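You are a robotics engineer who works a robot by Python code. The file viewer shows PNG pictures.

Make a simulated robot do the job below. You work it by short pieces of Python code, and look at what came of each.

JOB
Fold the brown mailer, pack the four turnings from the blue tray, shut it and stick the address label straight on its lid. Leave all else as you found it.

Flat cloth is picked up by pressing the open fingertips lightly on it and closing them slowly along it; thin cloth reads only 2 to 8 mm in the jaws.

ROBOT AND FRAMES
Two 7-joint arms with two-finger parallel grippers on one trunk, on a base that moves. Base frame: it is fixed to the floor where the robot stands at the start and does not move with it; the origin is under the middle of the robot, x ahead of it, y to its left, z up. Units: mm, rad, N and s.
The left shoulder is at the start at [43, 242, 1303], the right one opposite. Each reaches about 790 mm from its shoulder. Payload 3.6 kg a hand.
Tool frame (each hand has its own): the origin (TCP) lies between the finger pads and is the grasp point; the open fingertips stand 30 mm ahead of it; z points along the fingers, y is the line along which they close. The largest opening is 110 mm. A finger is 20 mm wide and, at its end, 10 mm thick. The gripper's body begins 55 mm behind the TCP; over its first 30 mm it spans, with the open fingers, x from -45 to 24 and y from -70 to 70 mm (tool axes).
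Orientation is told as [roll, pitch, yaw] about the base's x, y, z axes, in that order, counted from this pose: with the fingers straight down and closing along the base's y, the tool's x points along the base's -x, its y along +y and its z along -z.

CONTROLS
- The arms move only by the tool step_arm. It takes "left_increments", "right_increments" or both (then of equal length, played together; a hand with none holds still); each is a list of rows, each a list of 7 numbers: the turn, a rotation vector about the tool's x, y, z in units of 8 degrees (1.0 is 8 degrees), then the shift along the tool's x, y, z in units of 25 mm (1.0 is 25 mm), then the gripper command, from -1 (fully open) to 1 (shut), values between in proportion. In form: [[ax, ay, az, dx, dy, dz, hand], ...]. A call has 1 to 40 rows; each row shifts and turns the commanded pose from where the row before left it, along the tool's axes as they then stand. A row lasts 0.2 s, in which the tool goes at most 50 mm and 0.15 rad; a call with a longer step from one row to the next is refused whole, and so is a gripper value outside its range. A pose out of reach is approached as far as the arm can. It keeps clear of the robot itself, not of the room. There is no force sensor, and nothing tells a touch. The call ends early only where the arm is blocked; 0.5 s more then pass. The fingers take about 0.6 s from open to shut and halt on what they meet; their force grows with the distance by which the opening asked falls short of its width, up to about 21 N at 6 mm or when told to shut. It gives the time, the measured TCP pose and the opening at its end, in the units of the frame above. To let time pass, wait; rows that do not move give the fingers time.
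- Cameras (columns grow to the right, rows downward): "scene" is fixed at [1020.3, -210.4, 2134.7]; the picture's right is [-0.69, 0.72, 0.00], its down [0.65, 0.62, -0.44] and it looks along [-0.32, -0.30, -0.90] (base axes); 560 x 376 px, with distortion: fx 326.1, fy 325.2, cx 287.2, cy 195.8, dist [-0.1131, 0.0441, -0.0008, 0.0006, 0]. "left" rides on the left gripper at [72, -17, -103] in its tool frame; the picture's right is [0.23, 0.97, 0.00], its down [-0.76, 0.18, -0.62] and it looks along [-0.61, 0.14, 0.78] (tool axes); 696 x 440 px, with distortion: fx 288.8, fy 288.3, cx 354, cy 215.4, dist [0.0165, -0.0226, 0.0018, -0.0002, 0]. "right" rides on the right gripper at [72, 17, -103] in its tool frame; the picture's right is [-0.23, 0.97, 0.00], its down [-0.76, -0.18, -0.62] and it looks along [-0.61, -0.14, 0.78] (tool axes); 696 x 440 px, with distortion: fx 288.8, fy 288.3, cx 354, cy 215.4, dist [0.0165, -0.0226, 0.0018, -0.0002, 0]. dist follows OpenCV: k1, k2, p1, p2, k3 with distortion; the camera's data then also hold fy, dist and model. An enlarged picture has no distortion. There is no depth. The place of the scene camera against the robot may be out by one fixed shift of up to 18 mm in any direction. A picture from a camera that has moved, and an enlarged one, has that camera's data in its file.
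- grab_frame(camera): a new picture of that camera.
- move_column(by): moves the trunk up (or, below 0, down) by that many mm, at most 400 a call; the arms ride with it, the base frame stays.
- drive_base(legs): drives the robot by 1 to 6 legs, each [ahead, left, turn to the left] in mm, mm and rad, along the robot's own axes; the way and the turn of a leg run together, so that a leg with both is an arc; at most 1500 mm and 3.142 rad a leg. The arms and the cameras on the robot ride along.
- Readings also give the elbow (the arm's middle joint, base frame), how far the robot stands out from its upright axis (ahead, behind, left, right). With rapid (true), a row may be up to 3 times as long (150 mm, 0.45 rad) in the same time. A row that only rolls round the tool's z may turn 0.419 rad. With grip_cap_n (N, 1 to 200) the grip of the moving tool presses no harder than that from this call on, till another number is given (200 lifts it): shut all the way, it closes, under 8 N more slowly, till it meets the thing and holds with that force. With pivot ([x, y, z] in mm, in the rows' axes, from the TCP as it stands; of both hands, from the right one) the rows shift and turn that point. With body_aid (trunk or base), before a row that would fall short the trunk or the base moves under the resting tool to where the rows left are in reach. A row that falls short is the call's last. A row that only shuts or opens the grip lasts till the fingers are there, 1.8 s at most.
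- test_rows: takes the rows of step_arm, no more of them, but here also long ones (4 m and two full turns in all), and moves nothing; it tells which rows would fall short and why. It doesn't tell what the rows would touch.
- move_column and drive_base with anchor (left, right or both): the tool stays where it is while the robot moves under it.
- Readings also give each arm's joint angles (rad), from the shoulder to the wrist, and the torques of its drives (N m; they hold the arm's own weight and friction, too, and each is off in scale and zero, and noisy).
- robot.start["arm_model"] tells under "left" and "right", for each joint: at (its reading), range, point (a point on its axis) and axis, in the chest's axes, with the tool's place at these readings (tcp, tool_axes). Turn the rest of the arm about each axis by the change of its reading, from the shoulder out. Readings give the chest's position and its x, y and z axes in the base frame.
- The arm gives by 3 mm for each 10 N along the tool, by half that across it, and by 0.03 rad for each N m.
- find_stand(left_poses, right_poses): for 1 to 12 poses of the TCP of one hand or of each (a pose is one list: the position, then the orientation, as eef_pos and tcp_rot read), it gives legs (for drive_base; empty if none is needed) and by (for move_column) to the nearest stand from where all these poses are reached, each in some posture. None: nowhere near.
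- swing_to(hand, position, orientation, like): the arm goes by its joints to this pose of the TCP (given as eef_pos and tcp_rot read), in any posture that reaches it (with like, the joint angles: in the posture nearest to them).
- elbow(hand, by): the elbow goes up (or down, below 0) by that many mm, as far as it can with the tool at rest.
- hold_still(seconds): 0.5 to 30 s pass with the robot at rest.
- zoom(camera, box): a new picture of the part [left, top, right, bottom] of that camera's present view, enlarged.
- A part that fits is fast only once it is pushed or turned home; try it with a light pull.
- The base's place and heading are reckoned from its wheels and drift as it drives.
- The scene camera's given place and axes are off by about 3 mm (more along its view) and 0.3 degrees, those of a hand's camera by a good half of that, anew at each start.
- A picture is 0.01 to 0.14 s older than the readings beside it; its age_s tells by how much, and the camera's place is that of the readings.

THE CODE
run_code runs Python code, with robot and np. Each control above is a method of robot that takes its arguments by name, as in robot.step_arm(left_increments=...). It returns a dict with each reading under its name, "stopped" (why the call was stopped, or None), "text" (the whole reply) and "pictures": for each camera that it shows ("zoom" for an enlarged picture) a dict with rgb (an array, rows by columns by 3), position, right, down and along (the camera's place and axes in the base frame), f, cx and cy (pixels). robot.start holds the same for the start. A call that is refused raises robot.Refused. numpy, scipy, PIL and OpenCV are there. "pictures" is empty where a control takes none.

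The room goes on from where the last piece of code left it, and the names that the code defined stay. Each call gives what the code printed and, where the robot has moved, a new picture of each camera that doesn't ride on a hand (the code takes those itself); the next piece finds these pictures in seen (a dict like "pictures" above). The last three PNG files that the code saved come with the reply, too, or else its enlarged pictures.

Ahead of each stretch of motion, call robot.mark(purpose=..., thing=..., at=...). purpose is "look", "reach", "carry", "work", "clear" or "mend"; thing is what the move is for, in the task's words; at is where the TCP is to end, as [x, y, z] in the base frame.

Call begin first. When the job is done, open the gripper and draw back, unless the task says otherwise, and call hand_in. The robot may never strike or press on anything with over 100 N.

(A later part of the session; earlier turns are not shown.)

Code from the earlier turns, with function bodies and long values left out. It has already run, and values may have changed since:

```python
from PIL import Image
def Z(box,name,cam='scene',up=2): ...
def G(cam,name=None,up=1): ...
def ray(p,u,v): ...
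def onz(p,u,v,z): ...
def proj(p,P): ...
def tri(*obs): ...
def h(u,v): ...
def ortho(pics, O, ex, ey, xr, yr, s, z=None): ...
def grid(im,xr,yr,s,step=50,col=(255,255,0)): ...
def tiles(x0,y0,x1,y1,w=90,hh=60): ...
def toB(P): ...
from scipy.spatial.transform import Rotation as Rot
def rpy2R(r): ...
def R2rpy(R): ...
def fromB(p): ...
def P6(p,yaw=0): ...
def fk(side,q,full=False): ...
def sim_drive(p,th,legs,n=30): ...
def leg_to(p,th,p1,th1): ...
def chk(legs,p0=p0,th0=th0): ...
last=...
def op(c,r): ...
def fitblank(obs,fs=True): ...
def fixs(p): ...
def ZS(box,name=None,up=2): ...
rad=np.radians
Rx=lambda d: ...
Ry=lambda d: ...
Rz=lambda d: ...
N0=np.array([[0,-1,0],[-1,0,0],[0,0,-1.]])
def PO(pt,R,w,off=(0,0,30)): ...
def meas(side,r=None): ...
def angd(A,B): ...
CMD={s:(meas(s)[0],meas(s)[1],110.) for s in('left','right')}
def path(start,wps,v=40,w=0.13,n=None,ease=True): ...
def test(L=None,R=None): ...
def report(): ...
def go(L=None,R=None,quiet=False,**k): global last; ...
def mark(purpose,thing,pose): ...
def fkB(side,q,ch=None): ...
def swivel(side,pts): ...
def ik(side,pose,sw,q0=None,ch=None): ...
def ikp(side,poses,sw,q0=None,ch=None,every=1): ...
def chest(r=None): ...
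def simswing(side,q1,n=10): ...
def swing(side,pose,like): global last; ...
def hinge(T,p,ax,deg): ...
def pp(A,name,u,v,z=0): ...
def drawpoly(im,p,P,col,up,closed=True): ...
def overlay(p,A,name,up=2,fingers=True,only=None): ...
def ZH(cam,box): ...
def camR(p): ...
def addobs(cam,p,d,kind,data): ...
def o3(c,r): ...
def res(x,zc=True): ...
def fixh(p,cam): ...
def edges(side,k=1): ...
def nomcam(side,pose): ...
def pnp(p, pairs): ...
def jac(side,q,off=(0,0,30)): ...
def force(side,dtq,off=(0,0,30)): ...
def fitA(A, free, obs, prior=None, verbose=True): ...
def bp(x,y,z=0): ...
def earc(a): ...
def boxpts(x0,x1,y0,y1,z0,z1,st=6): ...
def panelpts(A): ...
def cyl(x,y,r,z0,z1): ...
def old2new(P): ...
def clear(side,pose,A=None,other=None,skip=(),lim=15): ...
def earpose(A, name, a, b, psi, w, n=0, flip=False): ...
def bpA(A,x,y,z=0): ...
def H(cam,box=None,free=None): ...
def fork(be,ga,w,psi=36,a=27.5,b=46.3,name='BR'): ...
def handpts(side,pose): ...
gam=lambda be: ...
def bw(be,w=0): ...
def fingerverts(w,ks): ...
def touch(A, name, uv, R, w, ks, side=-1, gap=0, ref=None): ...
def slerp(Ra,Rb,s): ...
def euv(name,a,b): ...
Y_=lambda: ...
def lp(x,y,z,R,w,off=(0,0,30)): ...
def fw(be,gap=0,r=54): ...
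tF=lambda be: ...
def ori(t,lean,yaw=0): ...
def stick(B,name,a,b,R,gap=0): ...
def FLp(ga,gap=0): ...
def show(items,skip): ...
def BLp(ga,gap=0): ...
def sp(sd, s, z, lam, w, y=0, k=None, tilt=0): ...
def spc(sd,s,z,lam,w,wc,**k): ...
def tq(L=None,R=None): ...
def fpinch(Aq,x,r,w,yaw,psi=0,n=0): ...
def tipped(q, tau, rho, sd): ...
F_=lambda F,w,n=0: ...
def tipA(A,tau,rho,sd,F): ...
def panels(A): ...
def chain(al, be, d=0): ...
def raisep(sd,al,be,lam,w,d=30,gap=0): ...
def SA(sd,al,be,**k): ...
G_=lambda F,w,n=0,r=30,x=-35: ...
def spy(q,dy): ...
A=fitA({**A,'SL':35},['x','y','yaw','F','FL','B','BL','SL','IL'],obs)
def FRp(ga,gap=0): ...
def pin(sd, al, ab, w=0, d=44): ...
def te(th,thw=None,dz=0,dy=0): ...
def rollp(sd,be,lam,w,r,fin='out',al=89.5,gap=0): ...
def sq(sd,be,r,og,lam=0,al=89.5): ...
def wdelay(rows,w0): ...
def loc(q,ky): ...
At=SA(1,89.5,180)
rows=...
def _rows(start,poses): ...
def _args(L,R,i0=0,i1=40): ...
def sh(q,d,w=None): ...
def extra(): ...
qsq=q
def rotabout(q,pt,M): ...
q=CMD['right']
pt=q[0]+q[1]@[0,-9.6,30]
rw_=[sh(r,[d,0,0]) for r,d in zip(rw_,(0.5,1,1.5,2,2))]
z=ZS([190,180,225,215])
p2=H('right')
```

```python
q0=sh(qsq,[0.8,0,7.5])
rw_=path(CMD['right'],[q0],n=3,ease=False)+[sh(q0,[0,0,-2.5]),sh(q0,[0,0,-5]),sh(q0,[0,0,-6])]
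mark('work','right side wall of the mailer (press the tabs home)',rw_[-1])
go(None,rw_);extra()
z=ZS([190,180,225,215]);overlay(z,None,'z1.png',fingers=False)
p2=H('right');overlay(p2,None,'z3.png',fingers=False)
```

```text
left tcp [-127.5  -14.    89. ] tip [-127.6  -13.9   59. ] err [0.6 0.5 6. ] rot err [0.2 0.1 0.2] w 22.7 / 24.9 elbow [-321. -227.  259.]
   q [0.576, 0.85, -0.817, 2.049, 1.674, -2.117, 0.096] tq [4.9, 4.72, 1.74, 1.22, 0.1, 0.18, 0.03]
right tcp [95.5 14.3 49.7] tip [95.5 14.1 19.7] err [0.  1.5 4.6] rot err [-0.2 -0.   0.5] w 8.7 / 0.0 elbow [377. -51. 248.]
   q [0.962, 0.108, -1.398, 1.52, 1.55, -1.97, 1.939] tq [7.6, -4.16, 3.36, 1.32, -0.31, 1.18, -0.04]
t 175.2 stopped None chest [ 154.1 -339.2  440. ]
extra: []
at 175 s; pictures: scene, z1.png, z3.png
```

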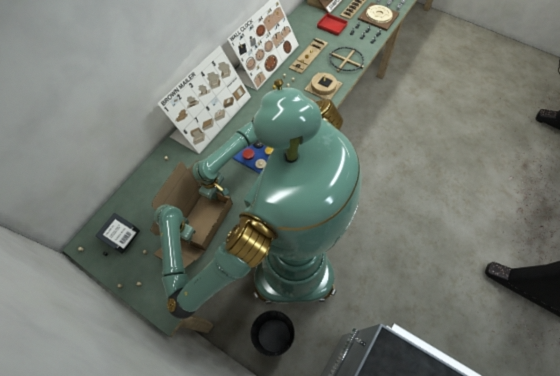

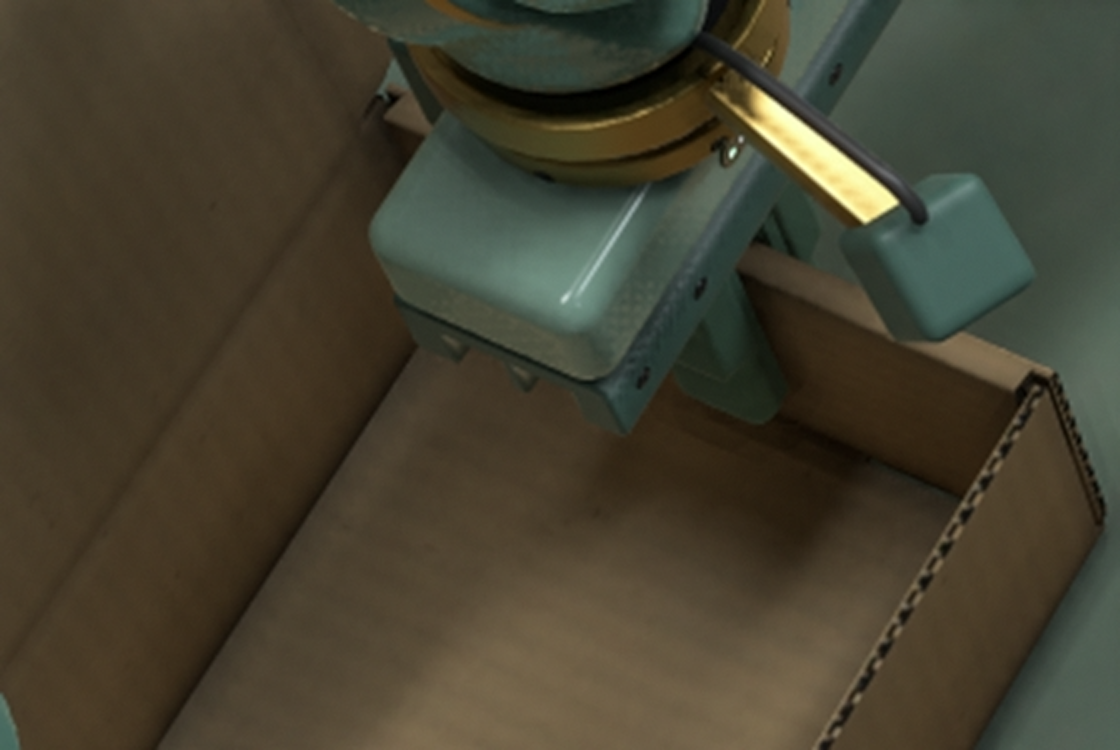

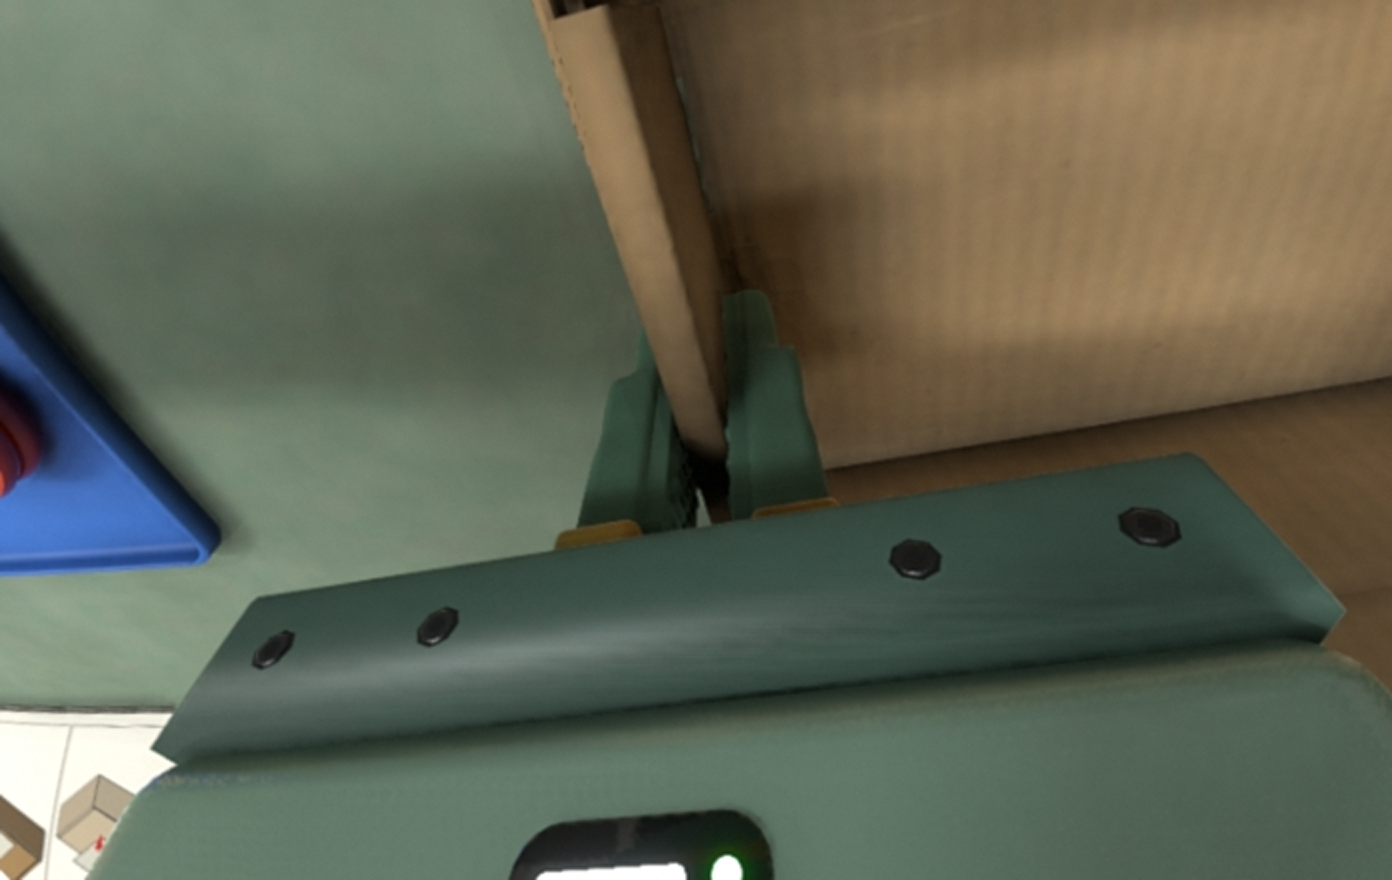

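```python
z=ZS([207,192,226,211]);overlay(z,None,'z1.png',fingers=False)
z2=H('right',[255,0,385,140]);
im=np.clip((z2['rgb']/255.)**0.7*255*1.2,0,255).astype(np.uint8);Image.fromarray(im).resize((im.shape[1]*2,im.shape[0]*2),Image.LANCZOS).save('z2.png')
print(last['text'])
```

```text
time_s: 175.2
left_eef_pos: [998.0, -772.9, 953.2]
left_tcp_rot: [0.004, 0.002, -2.813]
left_gripper_width: 22.7
left_joint angles: [0.576, 0.85, -0.817, 2.049, 1.674, -2.117, 0.096]
left_joint torques: [4.9, 4.72, 1.74, 1.22, 0.1, 0.18, 0.03]
left_elbow: [1144.3, -525.4, 1123.0]
right_eef_pos: [785.3, -845.7, 913.9]
right_tcp_rot: [0.0, 0.004, -1.238]
right_gripper_width: 8.7
right_joint angles: [0.962, 0.108, -1.398, 1.52, 1.55, -1.97, 1.939]
right_joint torques: [7.6, -4.16, 3.36, 1.32, -0.31, 1.18, -0.04]
right_elbow: [496.1, -839.2, 1112.0]
right joints allow a turn about the tool's z of: [1.047, -4.887]
trunk travel left (down, up): [-417.0, 346.0]
robot x, y, heading: [653.6, -490.1, -1.289]
stands out: [435.0, 314.0, 537.0, 310.0]
chest position: [656.5, -511.4, 1304.2]
chest axes: [[0.2797, -0.9581, -0.0619], [0.9599, 0.2802, 0.001], [0.0164, -0.0597, 0.9981]]
at 175 s; pictures: z1.png, z2.png
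```

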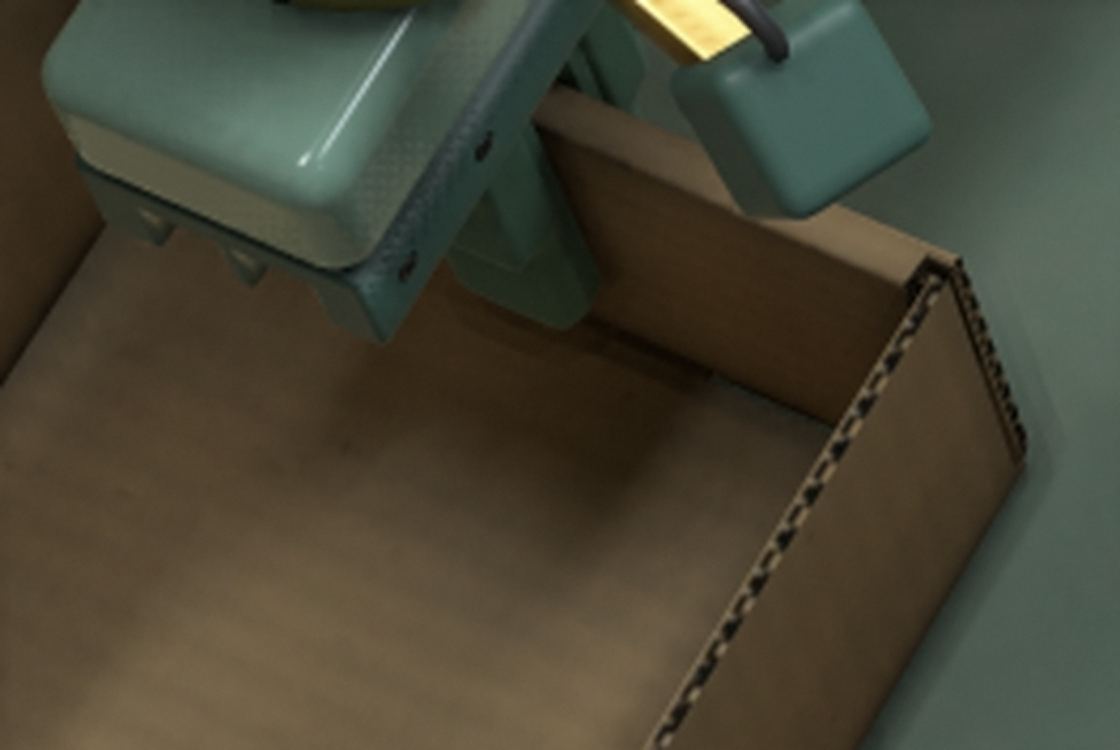

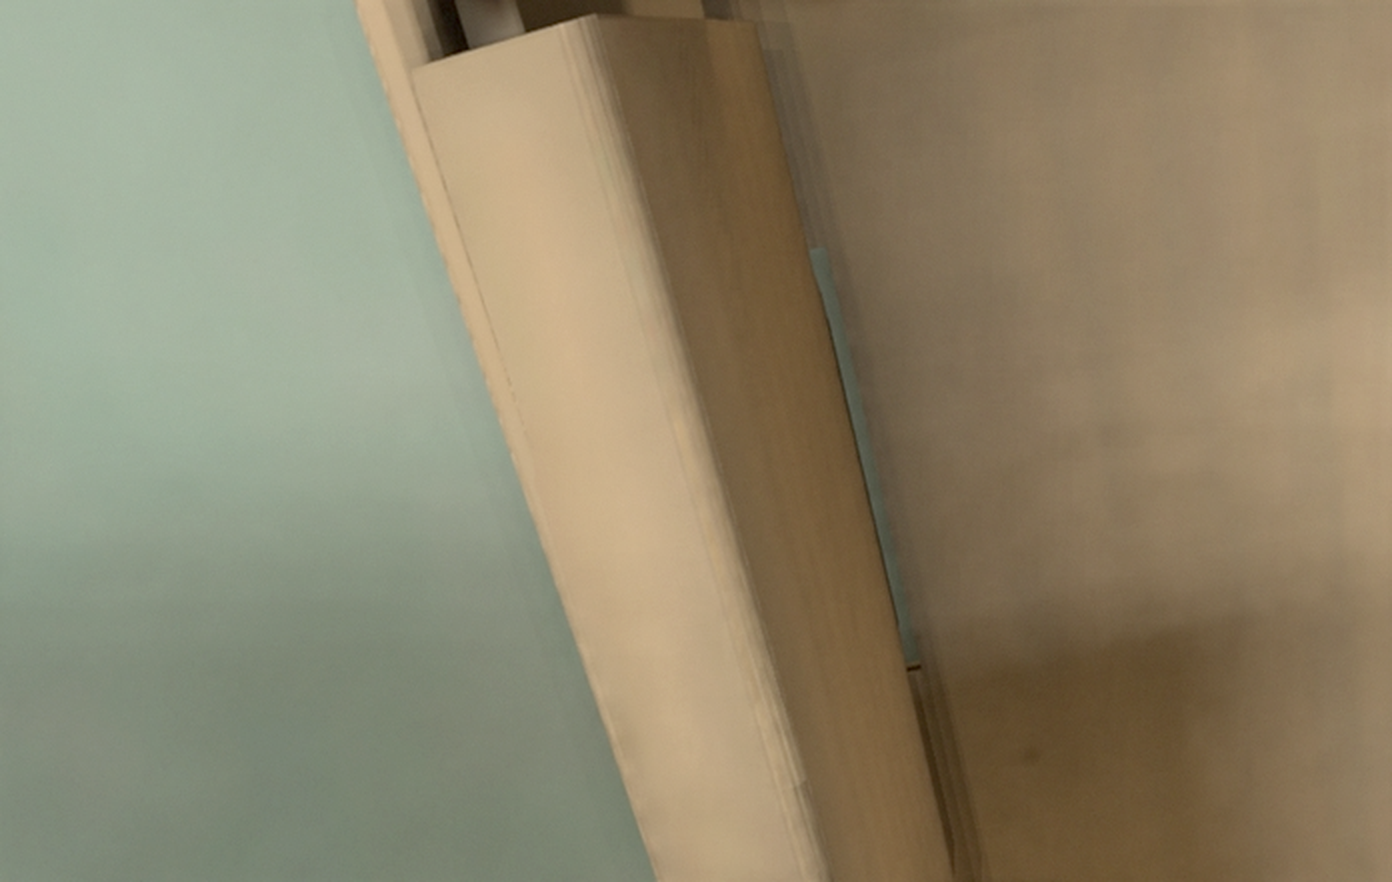

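```python
q=CMD['right']
go(None,[sh(q,[0,0,-3]),sh(q,[0,0,-6]),sh(q,[0,0,-8.5]),sh(q,[0,0,-9])]);extra()
print(force('right',np.array(last['right_joint torques'])-np.array([13.25,-3.54,5.74,2.55,-0.19,-0.29,0.05])))
z=ZS([207,192,226,211]);overlay(z,None,'z1.png',fingers=False)
z2=H('right',[255,0,385,140]);
def bright(p,name,g=0.7,k=1.2):
    im=np.clip((p['rgb']/255.)**g*255*k,0,255).astype(np.uint8);Image.fromarray(im).resize((im.shape[1]*2,im.shape[0]*2),Image.LANCZOS).save(name)
bright(z2,'z2.png')
```

```text
left tcp [-127.5  -14.2   89. ] tip [-127.6  -14.1   59. ] err [0.6 0.3 6. ] rot err [0.3 0.1 0.1] w 22.8 / 24.9 elbow [-321. -227.  259.]
   q [0.576, 0.848, -0.815, 2.047, 1.672, -2.115, 0.094] tq [4.97, 5.04, 1.5, 1.5, 0.46, 0.03, 0.11]
right tcp [95.  13.7 48.3] tip [95.1 13.8 18.3] err [-0.5  0.9 12.2] rot err [ 0.2 -0.1  0.3] w 9.0 / 0.0 elbow [377. -50. 246.]
   q [0.958, 0.106, -1.4, 1.515, 1.534, -1.963, 1.932] tq [2.8, -1.17, 0.08, -0.48, -0.12, 1.28, 0.02]
t 176.3 stopped None chest [ 152.1 -339.7  439.8]
extra: []
[ -8.7   0.4 -29.1]
at 176 s; pictures: scene, z1.png, z2.png
```

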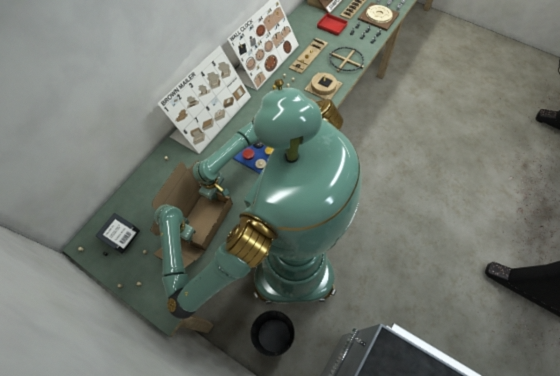

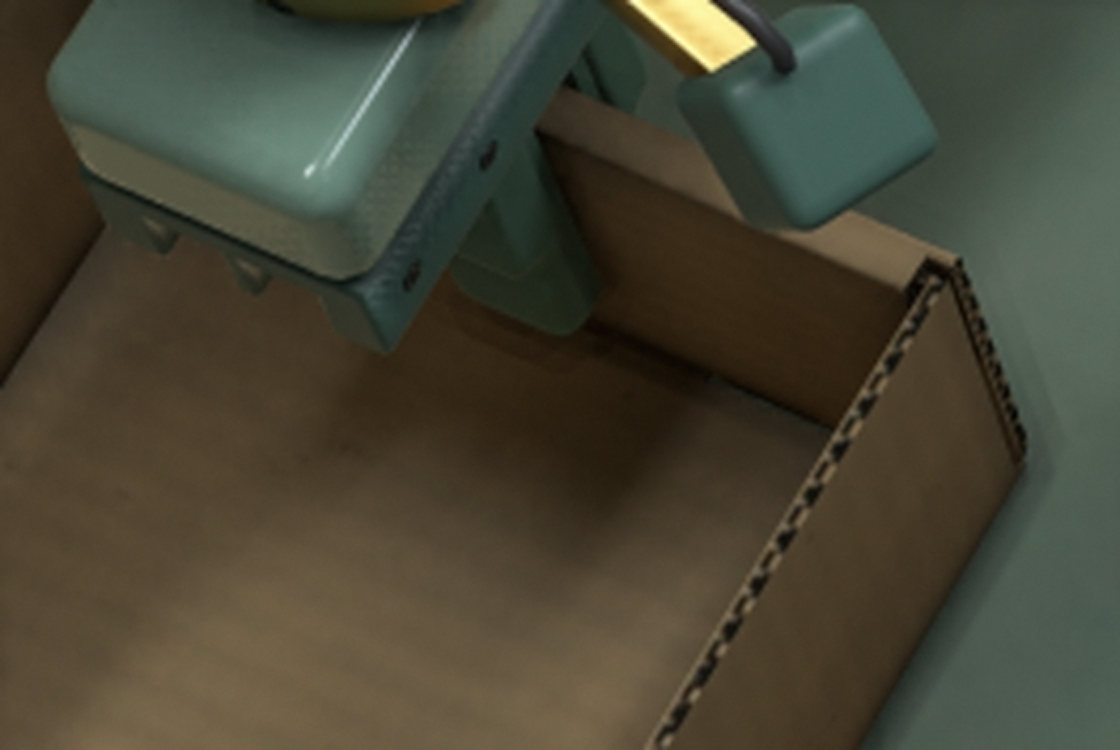

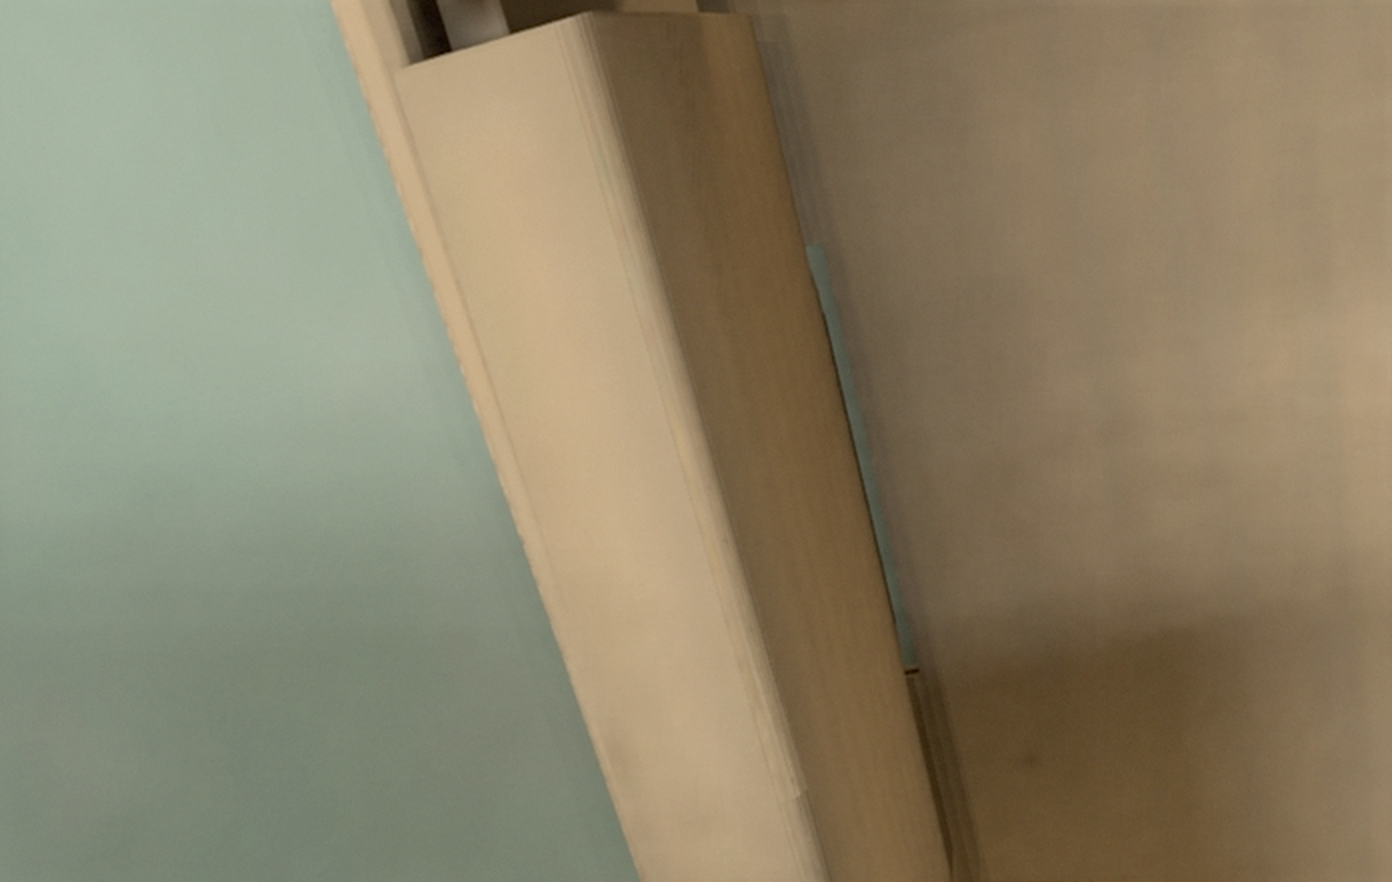

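```python
A.update(SR=89.5,TR=90,IR=90,F=85,B=85,FL=82,BL=84,SL=43,IL=2,TL=2,FR=90,BR=90,Lid=-1)
def pushp(sd,al,be,lam,w,d,gap=0):
    # the inner finger's back pushes the side; its tip d short of the free edge
    n='R' if sd>0 else 'L';B=SA(sd,al,be)
    if al+be<90-lam:
        P=chain(al,be)-d*np.array([np.sin(rad(lam)),np.cos(rad(lam))])+(gap+(15 if d>21 else 10))*np.array([np.cos(rad(lam)),-np.sin(rad(lam))])
        return sp(sd,P[0],P[1],lam,w,k='in')
    return touch(B,'I'+n,(sd*(262.6-d),0),Y_()@Ry(sd*lam)@N0,w,[sd],gap=gap,ref=(0,sd*(w/2+10),30))
q0=pushp(-1,44,3,26,20,20,gap=8)
lq=CMD['left']
wpL=[sh(lq,[-1,0,18]),lp(-132,-12,100,Rz(-76)@N0,22),lp(-186,-16,126,Ry(-8)@Rz(-42)@N0,20),lp(-238,-6,118,Ry(-20)@Rz(-10)@N0,20),q0]
LM=path(lq,wpL,v=24,w=0.135)
rh=sh(CMD['right'],[0,0,9.5])
RM=path(CMD['right'],[rh],n=3,ease=False)
for q in LM: print(loc(q,1),loc(q,-1),clear('left',q,A,rh,lim=10))
print(tq(LM,RM))
```

```text
[-112.4   12.4   64.8] [-112.4  -12.4   64.8] ['f+-BL 1', 'f--FL 2']
[-118.4    8.8   83.3] [-116.4  -14.9   83.3] []
[-131.4    0.    97.5] [-126.7  -21.9   97.5] []
[-142.9   -3.6  105.9] [-135.8  -24.1  106.2] []
[-154.8   -6.3  113.2] [-145.4  -25.4  113.9] []
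[-167.2   -8.2  119.2] [-155.8  -25.7  120.3] []
[-179.7   -9.3  123.3] [-166.6  -25.   124.8] []
[-191.9   -9.4  125. ] [-177.3  -23.   127. ] []
[-204.7   -8.8  124.4] [-188.8  -20.6  127.4] []
[-219.4   -7.7  123. ] [-202.5  -17.5  127. ] []
[-233.3   -6.3  120.9] [-215.6  -14.   125.9] []
[-243.5   -5.   117.9] [-225.2  -10.5  123.9] []
[-247.3   -4.2  114. ] [-228.8   -7.5  120.8] []
[-247.1   -2.6   96.3] [-228.8   -4.3  104.1] ['f--IL 4']
[-246.3   -0.8   76.8] [-228.2   -1.3   85.2] ['f--IL 4']
[-245.8    0.    68.2] [-227.8   -0.    76.9] ['f--IL 3']
every row is in reach
at 176 s; pictures: scene
```

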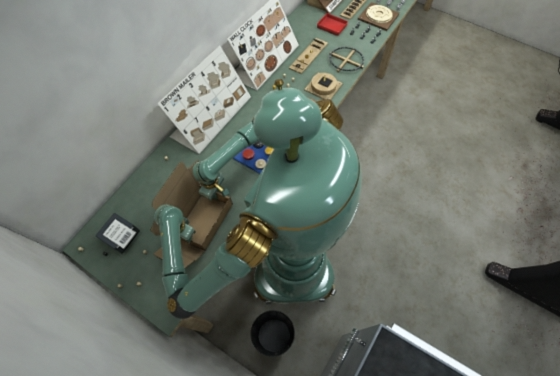

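```python
LM=path(lq,wpL[:3]+[lp(-244,-3,118,Ry(-22)@Rz(-4)@N0,20)],v=24,w=0.135)
mark('reach','left side wall of the mailer',LM[-1])
go(LM,RM);extra()
z=ZS([150,160,240,260]);overlay(z,A,'z1.png')
p=H('left');overlay(p,A,'z2.png')
p2=H('right');overlay(p2,A,'z3.png')
```

```text
left tcp [-268.5  -37.1  144.2] tip [-257.4  -35.6  116.4] err [ 1.5 -2.3 -1.6] rot err [0.1 0.2 0.2] w 20.4 / 20.0 elbow [-404. -319.  389.]
   q [0.36, 1.428, -0.569, 1.885, 2.135, -1.436, 0.677] tq [7.42, 12.41, 5.82, 1.53, 0.25, 0.25, 0.03]
right tcp [94.5 13.7 47.6] tip [94.5 13.7 17.6] err [-1.   0.9  2. ] rot err [0.1 0.  0.3] w 9.0 / 0.0 elbow [378. -51. 243.]
   q [0.958, 0.112, -1.4, 1.529, 1.536, -1.962, 1.941] tq [9.05, -3.5, 4.11, 2.66, 0.37, 0.62, -0.08]
t 179.8 stopped None chest [ 151.6 -337.4  439.2]
extra: []
at 180 s; pictures: scene, z1.png, z2.png, z3.png
```

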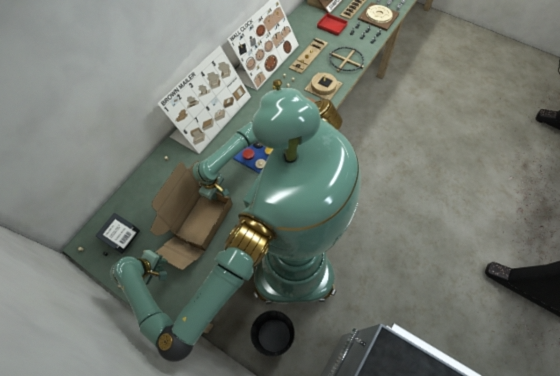

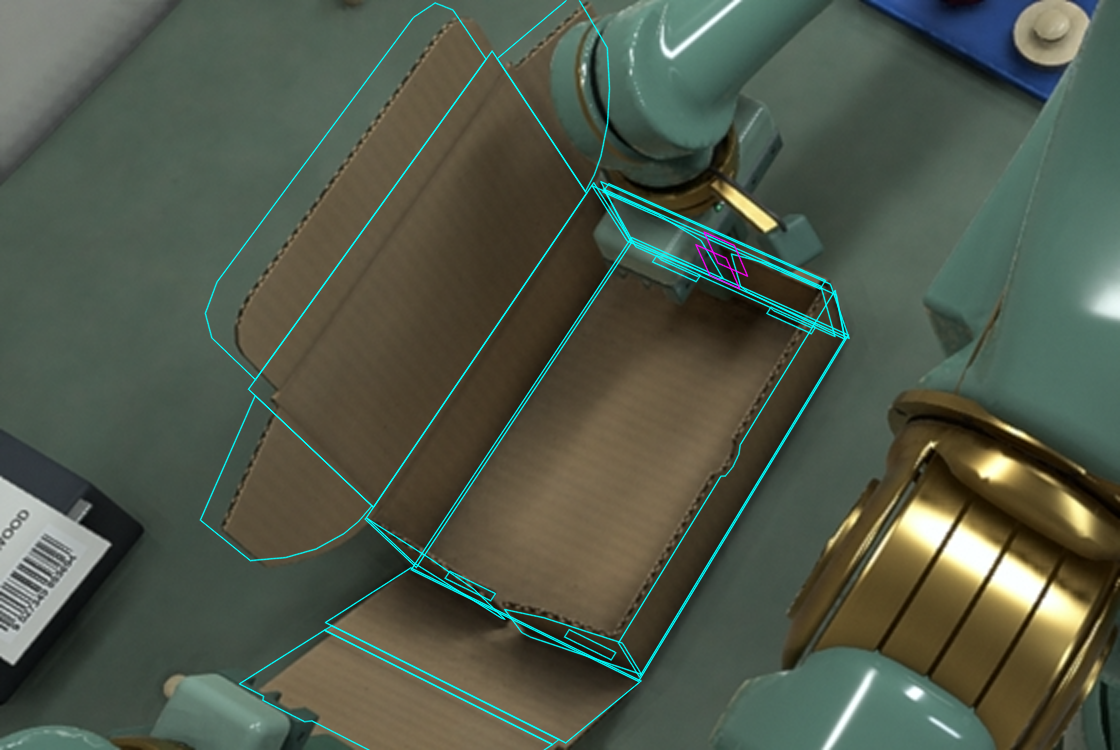

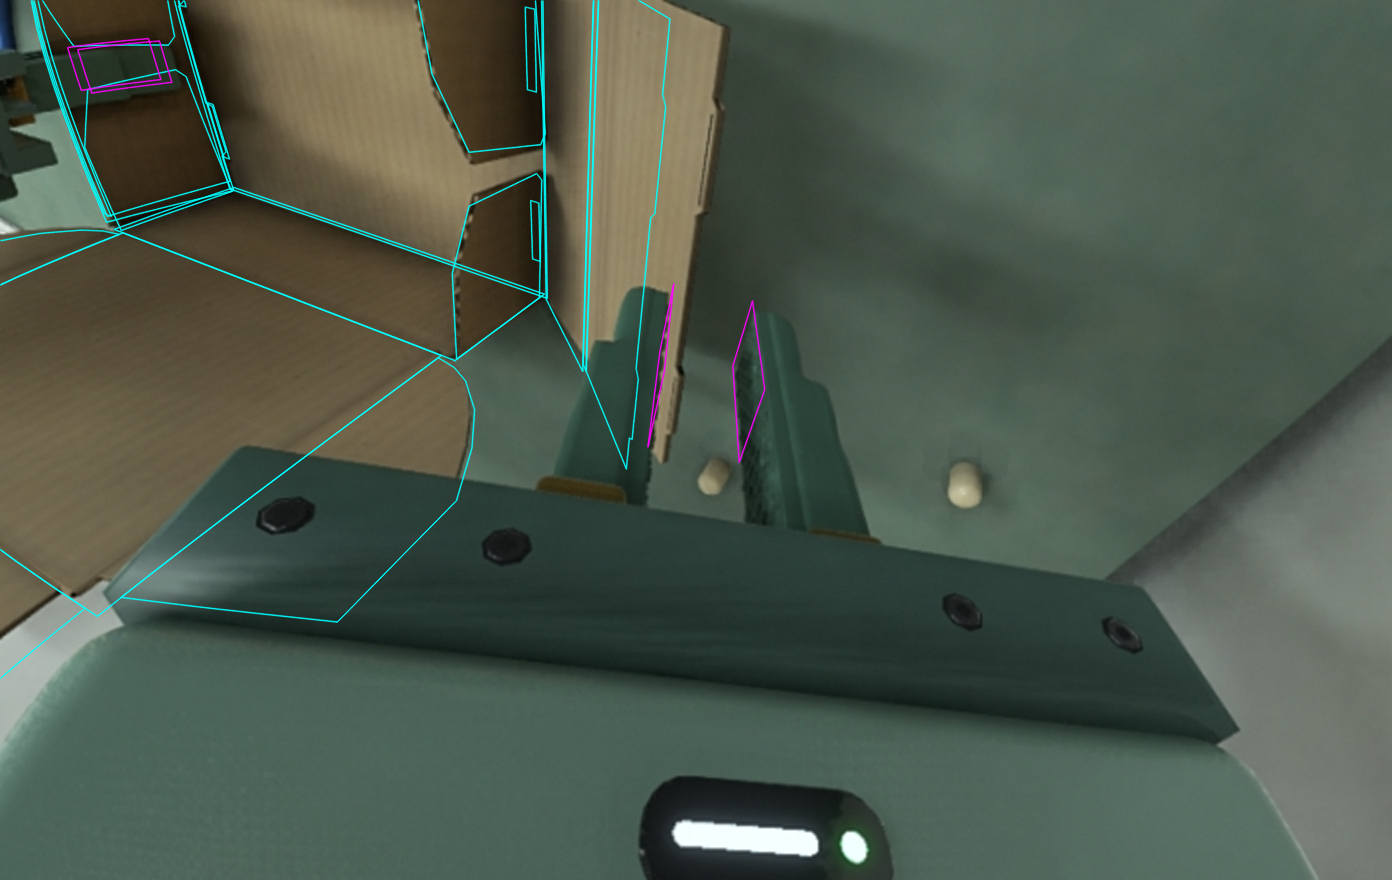

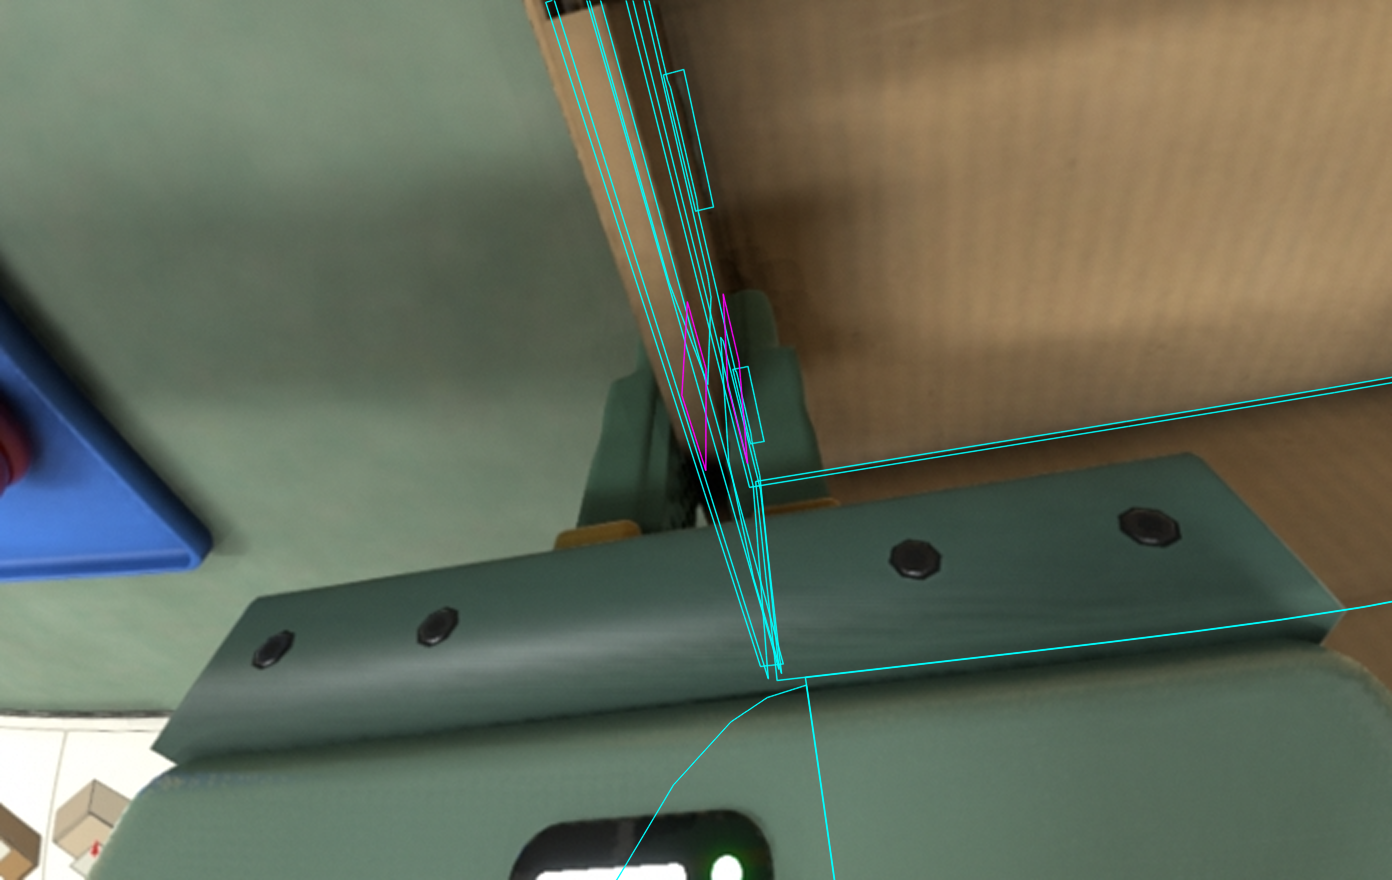

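```python
obs=[(p,h(728,27),'IL',(-260.5,-67.7)),(p,h(664,462),'IL',(-260.5,67.7)),(p,h(585,370),'SL',(-185.8,74.8)),(p,h(470,162),'FL',(-180.7,-126.3)),(p,h(474,195),'BL',(-180.7,126.3)),(p,h(457,358),'BL',(-112,141.7)),(z,h(617,636),'F',(-112,-144.3)),(z,h(224,527),'LL',(-165,259.5))]
A=fitA(A,['F','B','FL','BL','SL','IL','Lid'],obs)
a0=A['SL'];b0=A['TL']+A['IL']
st=[(50,8,24,20,20),(62,12,20,22,20),(76,15,14,26,20),(88,18,8,30,20),(89.5,35,4,36,20),(89.5,55,0,46,19),(89.5,75,-2,58,17),(89.5,90,-3,66,14)]
q0=pushp(-1,a0,b0,26,20,20,gap=7);q0h=(q0[0]-q0[1][:,2]*34,q0[1],20.)
wA=[q0h,q0]+[pushp(-1,*s_) for s_ in st]
wB=[sq(-1,106,50,9,-2),sq(-1,120,54,5),sq(-1,135,58,3),sq(-1,150,60,2.5,1)]
sts=[(a0,b0)]*2+[s_[:2] for s_ in st]+[(89.5,b) for b in(106,120,135,150)]
for s_,q in zip(sts,wA+wB): print(s_,'out',loc(q,1),'in',loc(q,-1),round(q[2],1),clear('left',q,SA(-1,*s_,FL=90,BL=90),CMD['right'],lim=8))
```

```text
{'F': 87.4, 'B': 87.4, 'FL': 83.5, 'BL': 83.9, 'SL': 41.9, 'IL': -8.0, 'Lid': 1.8} res [-0.2  0.1 -0.   0.4 -0.2 -0.1 -0.2  0.3  0.1  0.4 -1.7 -0.5 -0.   1.2  0.7  1.3 -1.5 -0.4 -2.8  0.6 -0.1 -1.8 -0.2 -0.2]
(41.89979747520987, -6.010809400939284) out [-270.6   -0.    86.3] in [-252.6    0.    95.1] 20.0 []
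(41.89979747520987, -6.010809400939284) out [-255.7    0.    55.8] in [-237.7    0.    64.6] 20.0 ['f--IL 3']
(50, 8) out [-223.3    0.    86.5] in [-205.     0.    94.6] 20.0 ['f--IL 1']
(62, 12) out [-196.3    0.   103.5] in [-175.6    0.   111. ] 22.0 ['f--IL 1']
(76, 15) out [-168.8   -0.   114.7] in [-143.6   -0.   120.9] 26.0 ['f--IL 1']
(88, 18) out [-144.4   -0.   118.3] in [-114.7   -0.   122.5] 30.0 ['f--IL 1']
(89.5, 35) out [-133.3   -0.   114.1] in [-97.3   0.  116.6] 36.0 ['f--IL 1']
(89.5, 55) out [-129.1   -0.   105.8] in [-83.1  -0.  105.8] 46.0 ['f--IL 1']
(89.5, 75) out [-130.3   -0.    92.5] in [-72.3  -0.   90.5] 58.0 ['f--IL 1']
(89.5, 90) out [-132.4    0.    80.2] in [-66.5   0.   76.7] 66.0 ['f--IL 1']
(89.5, 106) out [-126.9   -0.    66.4] in [-62.5  -0.   64.1] 64.4 ['f--IL 3']
(89.5, 120) out [-122.9    0.    50.1] in [-62.7   0.   50.1] 60.2 ['f+-SL 6', 'f+-TL 6', 'f--IL 3']
(89.5, 135) out [-120.9   -0.    34.9] in [-67.5  -0.   34.9] 53.4 ['f+-FL 7', 'f+-BL 7', 'f+-SL 4', 'f+-TL 4', 'f--IL 2']
(89.5, 150) out [-120.4    0.    21.9] in [-77.7  -0.   22.6] 42.7 ['f+-FL 6', 'f+-BL 6', 'f+-SL 4', 'f+-TL 4', 'f--IL 2']
at 180 s; pictures: none, as the robot has not moved
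```

```python
LA=path(CMD['left'],wA[:2],v=18)
LB=wdelay(path(wA[1],wA[2:],v=13,w=0.08),20)
print(len(LA),len(LB),[round(q[2]) for q in LB],tq(LA+LB))
mark('work','left side wall of the mailer (roll in over the ears)',LB[-1])
go(LA+LB)
At=SA(-1,89.5,90,FL=90,BL=90)
z=ZS([150,160,240,260]);overlay(z,At,'z1.png')
p=H('left');overlay(p,At,'z2.png')
p2=H('right');overlay(p2,At,'z3.png')
```

```text
6 19 [20, 20, 20, 20, 20, 21, 21, 22, 24, 25, 26, 28, 30, 34, 40, 49, 59, 64, 66] every row is in reach
left tcp [-112.8  -14.8  108.4] tip [-114.2  -15.1   78.4] err [ 1.4 -2.   0. ] rot err [-0.1 -0.1 -0. ] w 64.3 / 66.0 elbow [-325. -196.  282.]
   q [0.798, 0.873, -1.049, 2.082, 1.756, -2.119, 1.81] tq [9.85, 5.05, 4.97, 2.95, -0.11, 0.0, 0.05]
right tcp [94.4 13.6 47.6] tip [94.4 13.6 17.6] err [-1.1  0.8  2. ] rot err [0.1 0.  0.5] w 9.1 / 0.0 elbow [376. -51. 248.]
   q [0.956, 0.11, -1.4, 1.525, 1.532, -1.958, 1.936] tq [9.23, -2.84, 4.15, 2.55, 0.41, 0.52, -0.07]
t 184.9 stopped None chest [ 152.1 -338.2  439.4]
at 185 s; pictures: scene, z1.png, z2.png, z3.png
```

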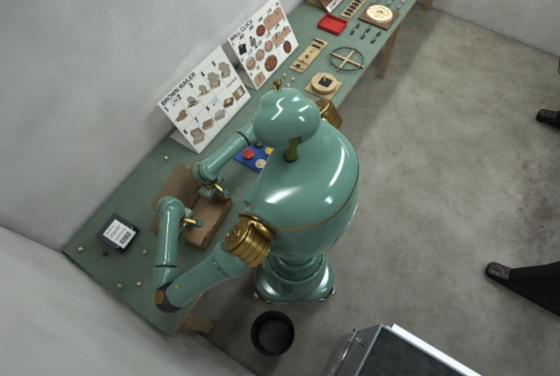

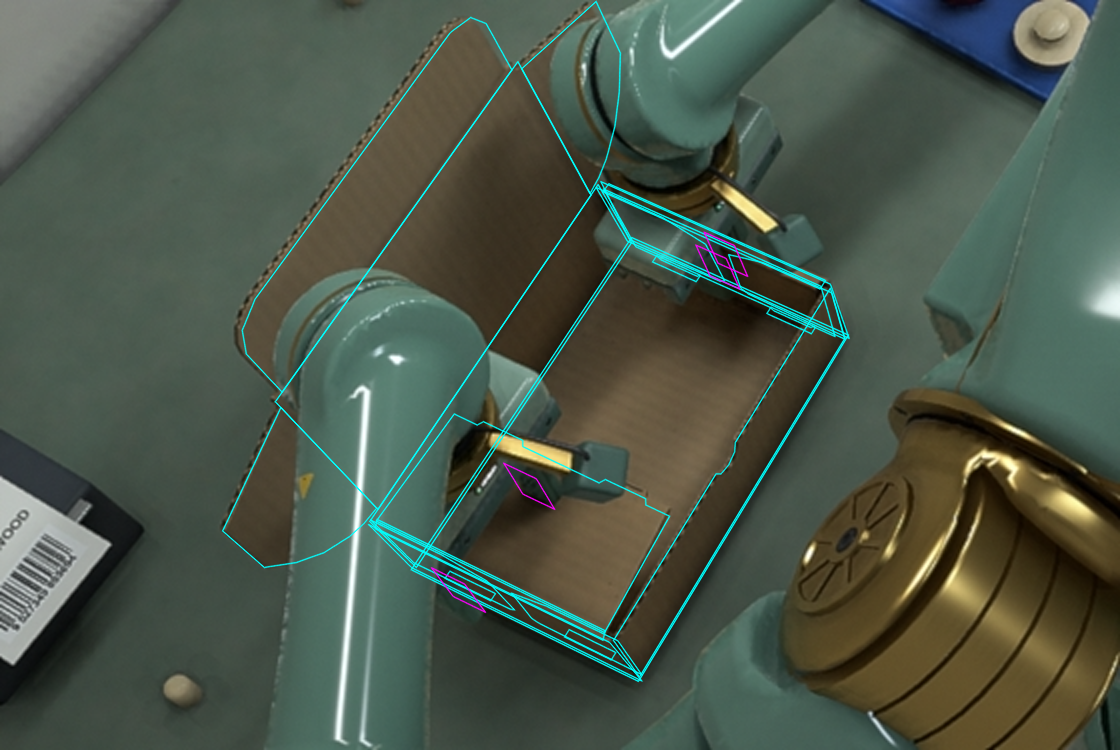

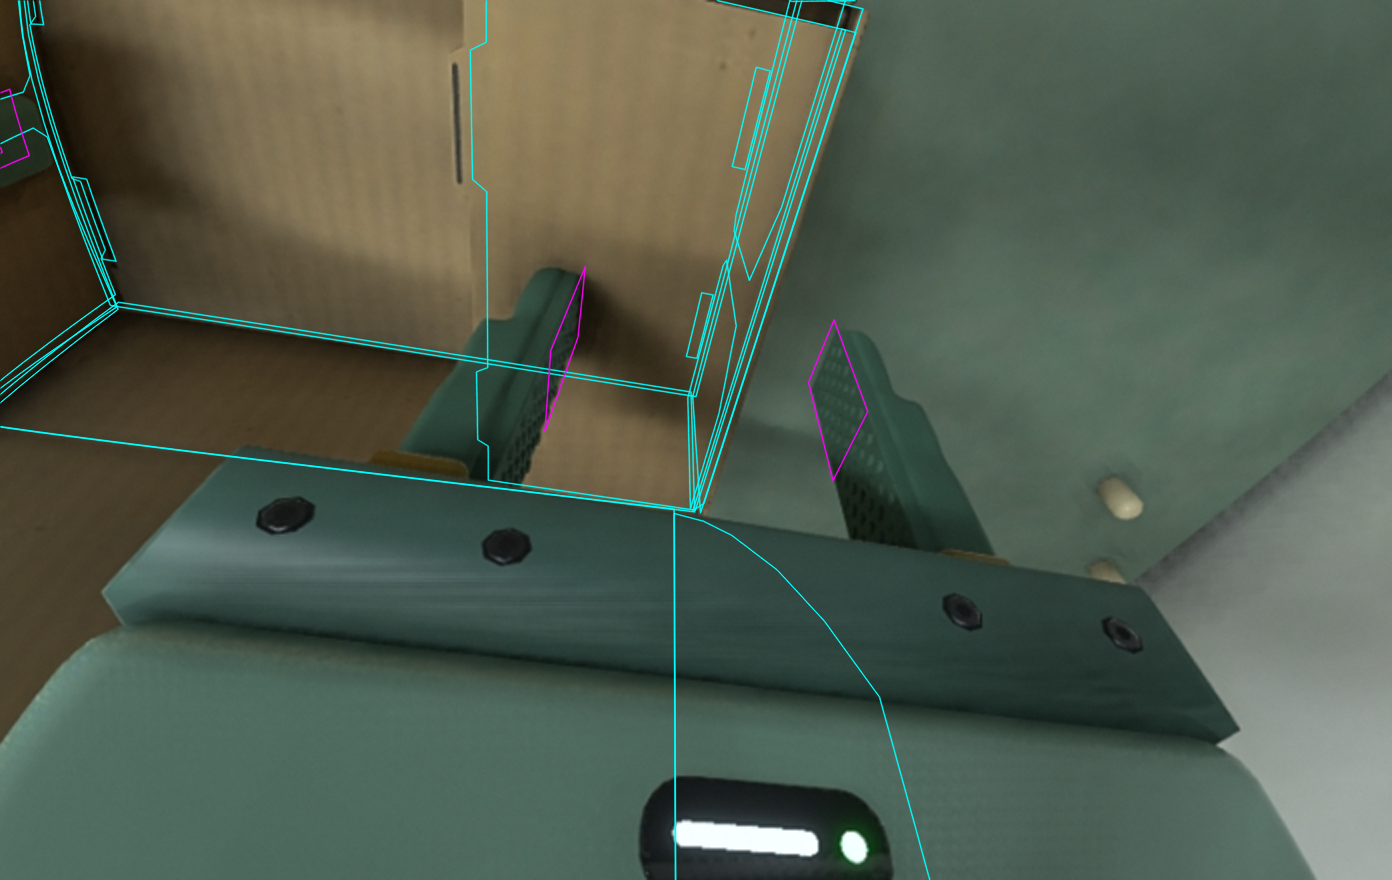

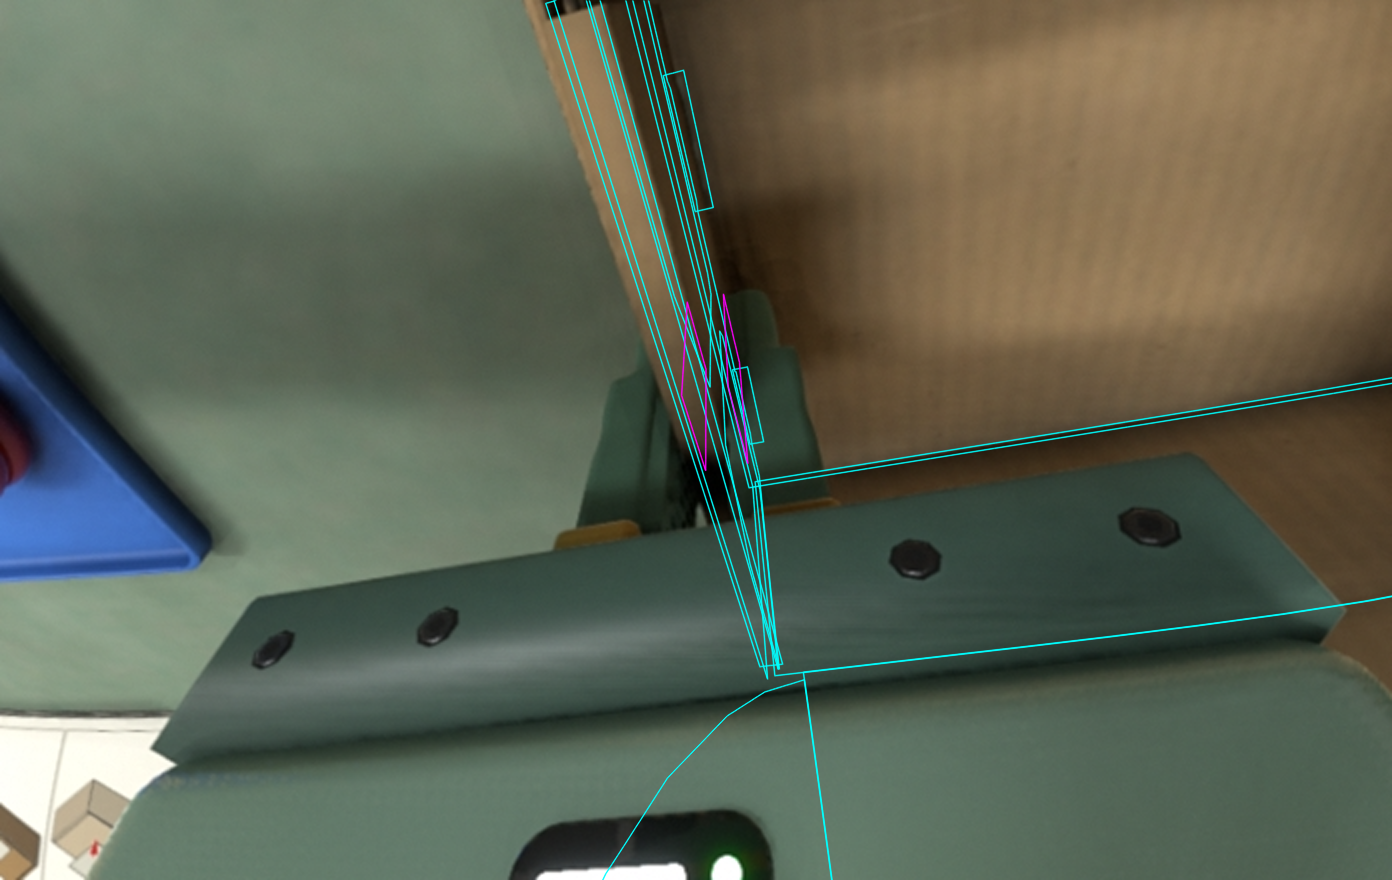

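```python
wB=[sq(-1,104,52,9,-2),sq(-1,118,57,6),sq(-1,134,59,3.5),sq(-1,150,59,2.5,0.5)]
LB=wdelay(path(CMD['left'],wB,v=8,w=0.08),CMD['left'][2])
print([round(q[2],1) for q in LB])
go(LB)
At=SA(-1,89.5,150,FL=90,BL=90)
p=H('left');overlay(p,At,'z2.png')
print(loc(meas('left'),-1),loc(meas('left'),1))
```

```text
[66.0, 66.2, 66.5, 66.1, 65.3, 63.7, 59.7, 55.6, 49.0, 44.2, 42.2]
left tcp [-114.1  -14.2   53. ] tip [-113.7  -14.2   23. ] err [ 1.7 -1.3 -0.3] rot err [ 0.  -0.2 -0.1] w 42.8 / 42.2 elbow [-318. -224.  259.]
   q [0.625, 0.845, -0.979, 1.984, 1.548, -1.922, 1.599] tq [10.11, 5.81, 4.72, 2.78, -0.29, -0.46, 0.07]
right tcp [94.  13.4 47.6] tip [94.  13.4 17.6] err [-1.5  0.6  2. ] rot err [0.1 0.  0.5] w 9.1 / 0.0 elbow [378. -53. 247.]
   q [0.956, 0.11, -1.401, 1.525, 1.534, -1.96, 1.939] tq [9.35, -2.47, 3.91, 2.25, 0.24, 0.23, -0.02]
t 187.9 stopped None chest [ 151.5 -337.3  438.7]
[-76.2  -1.5  23.3] [-119.    -1.4   22.7]
at 188 s; pictures: scene, z2.png
```

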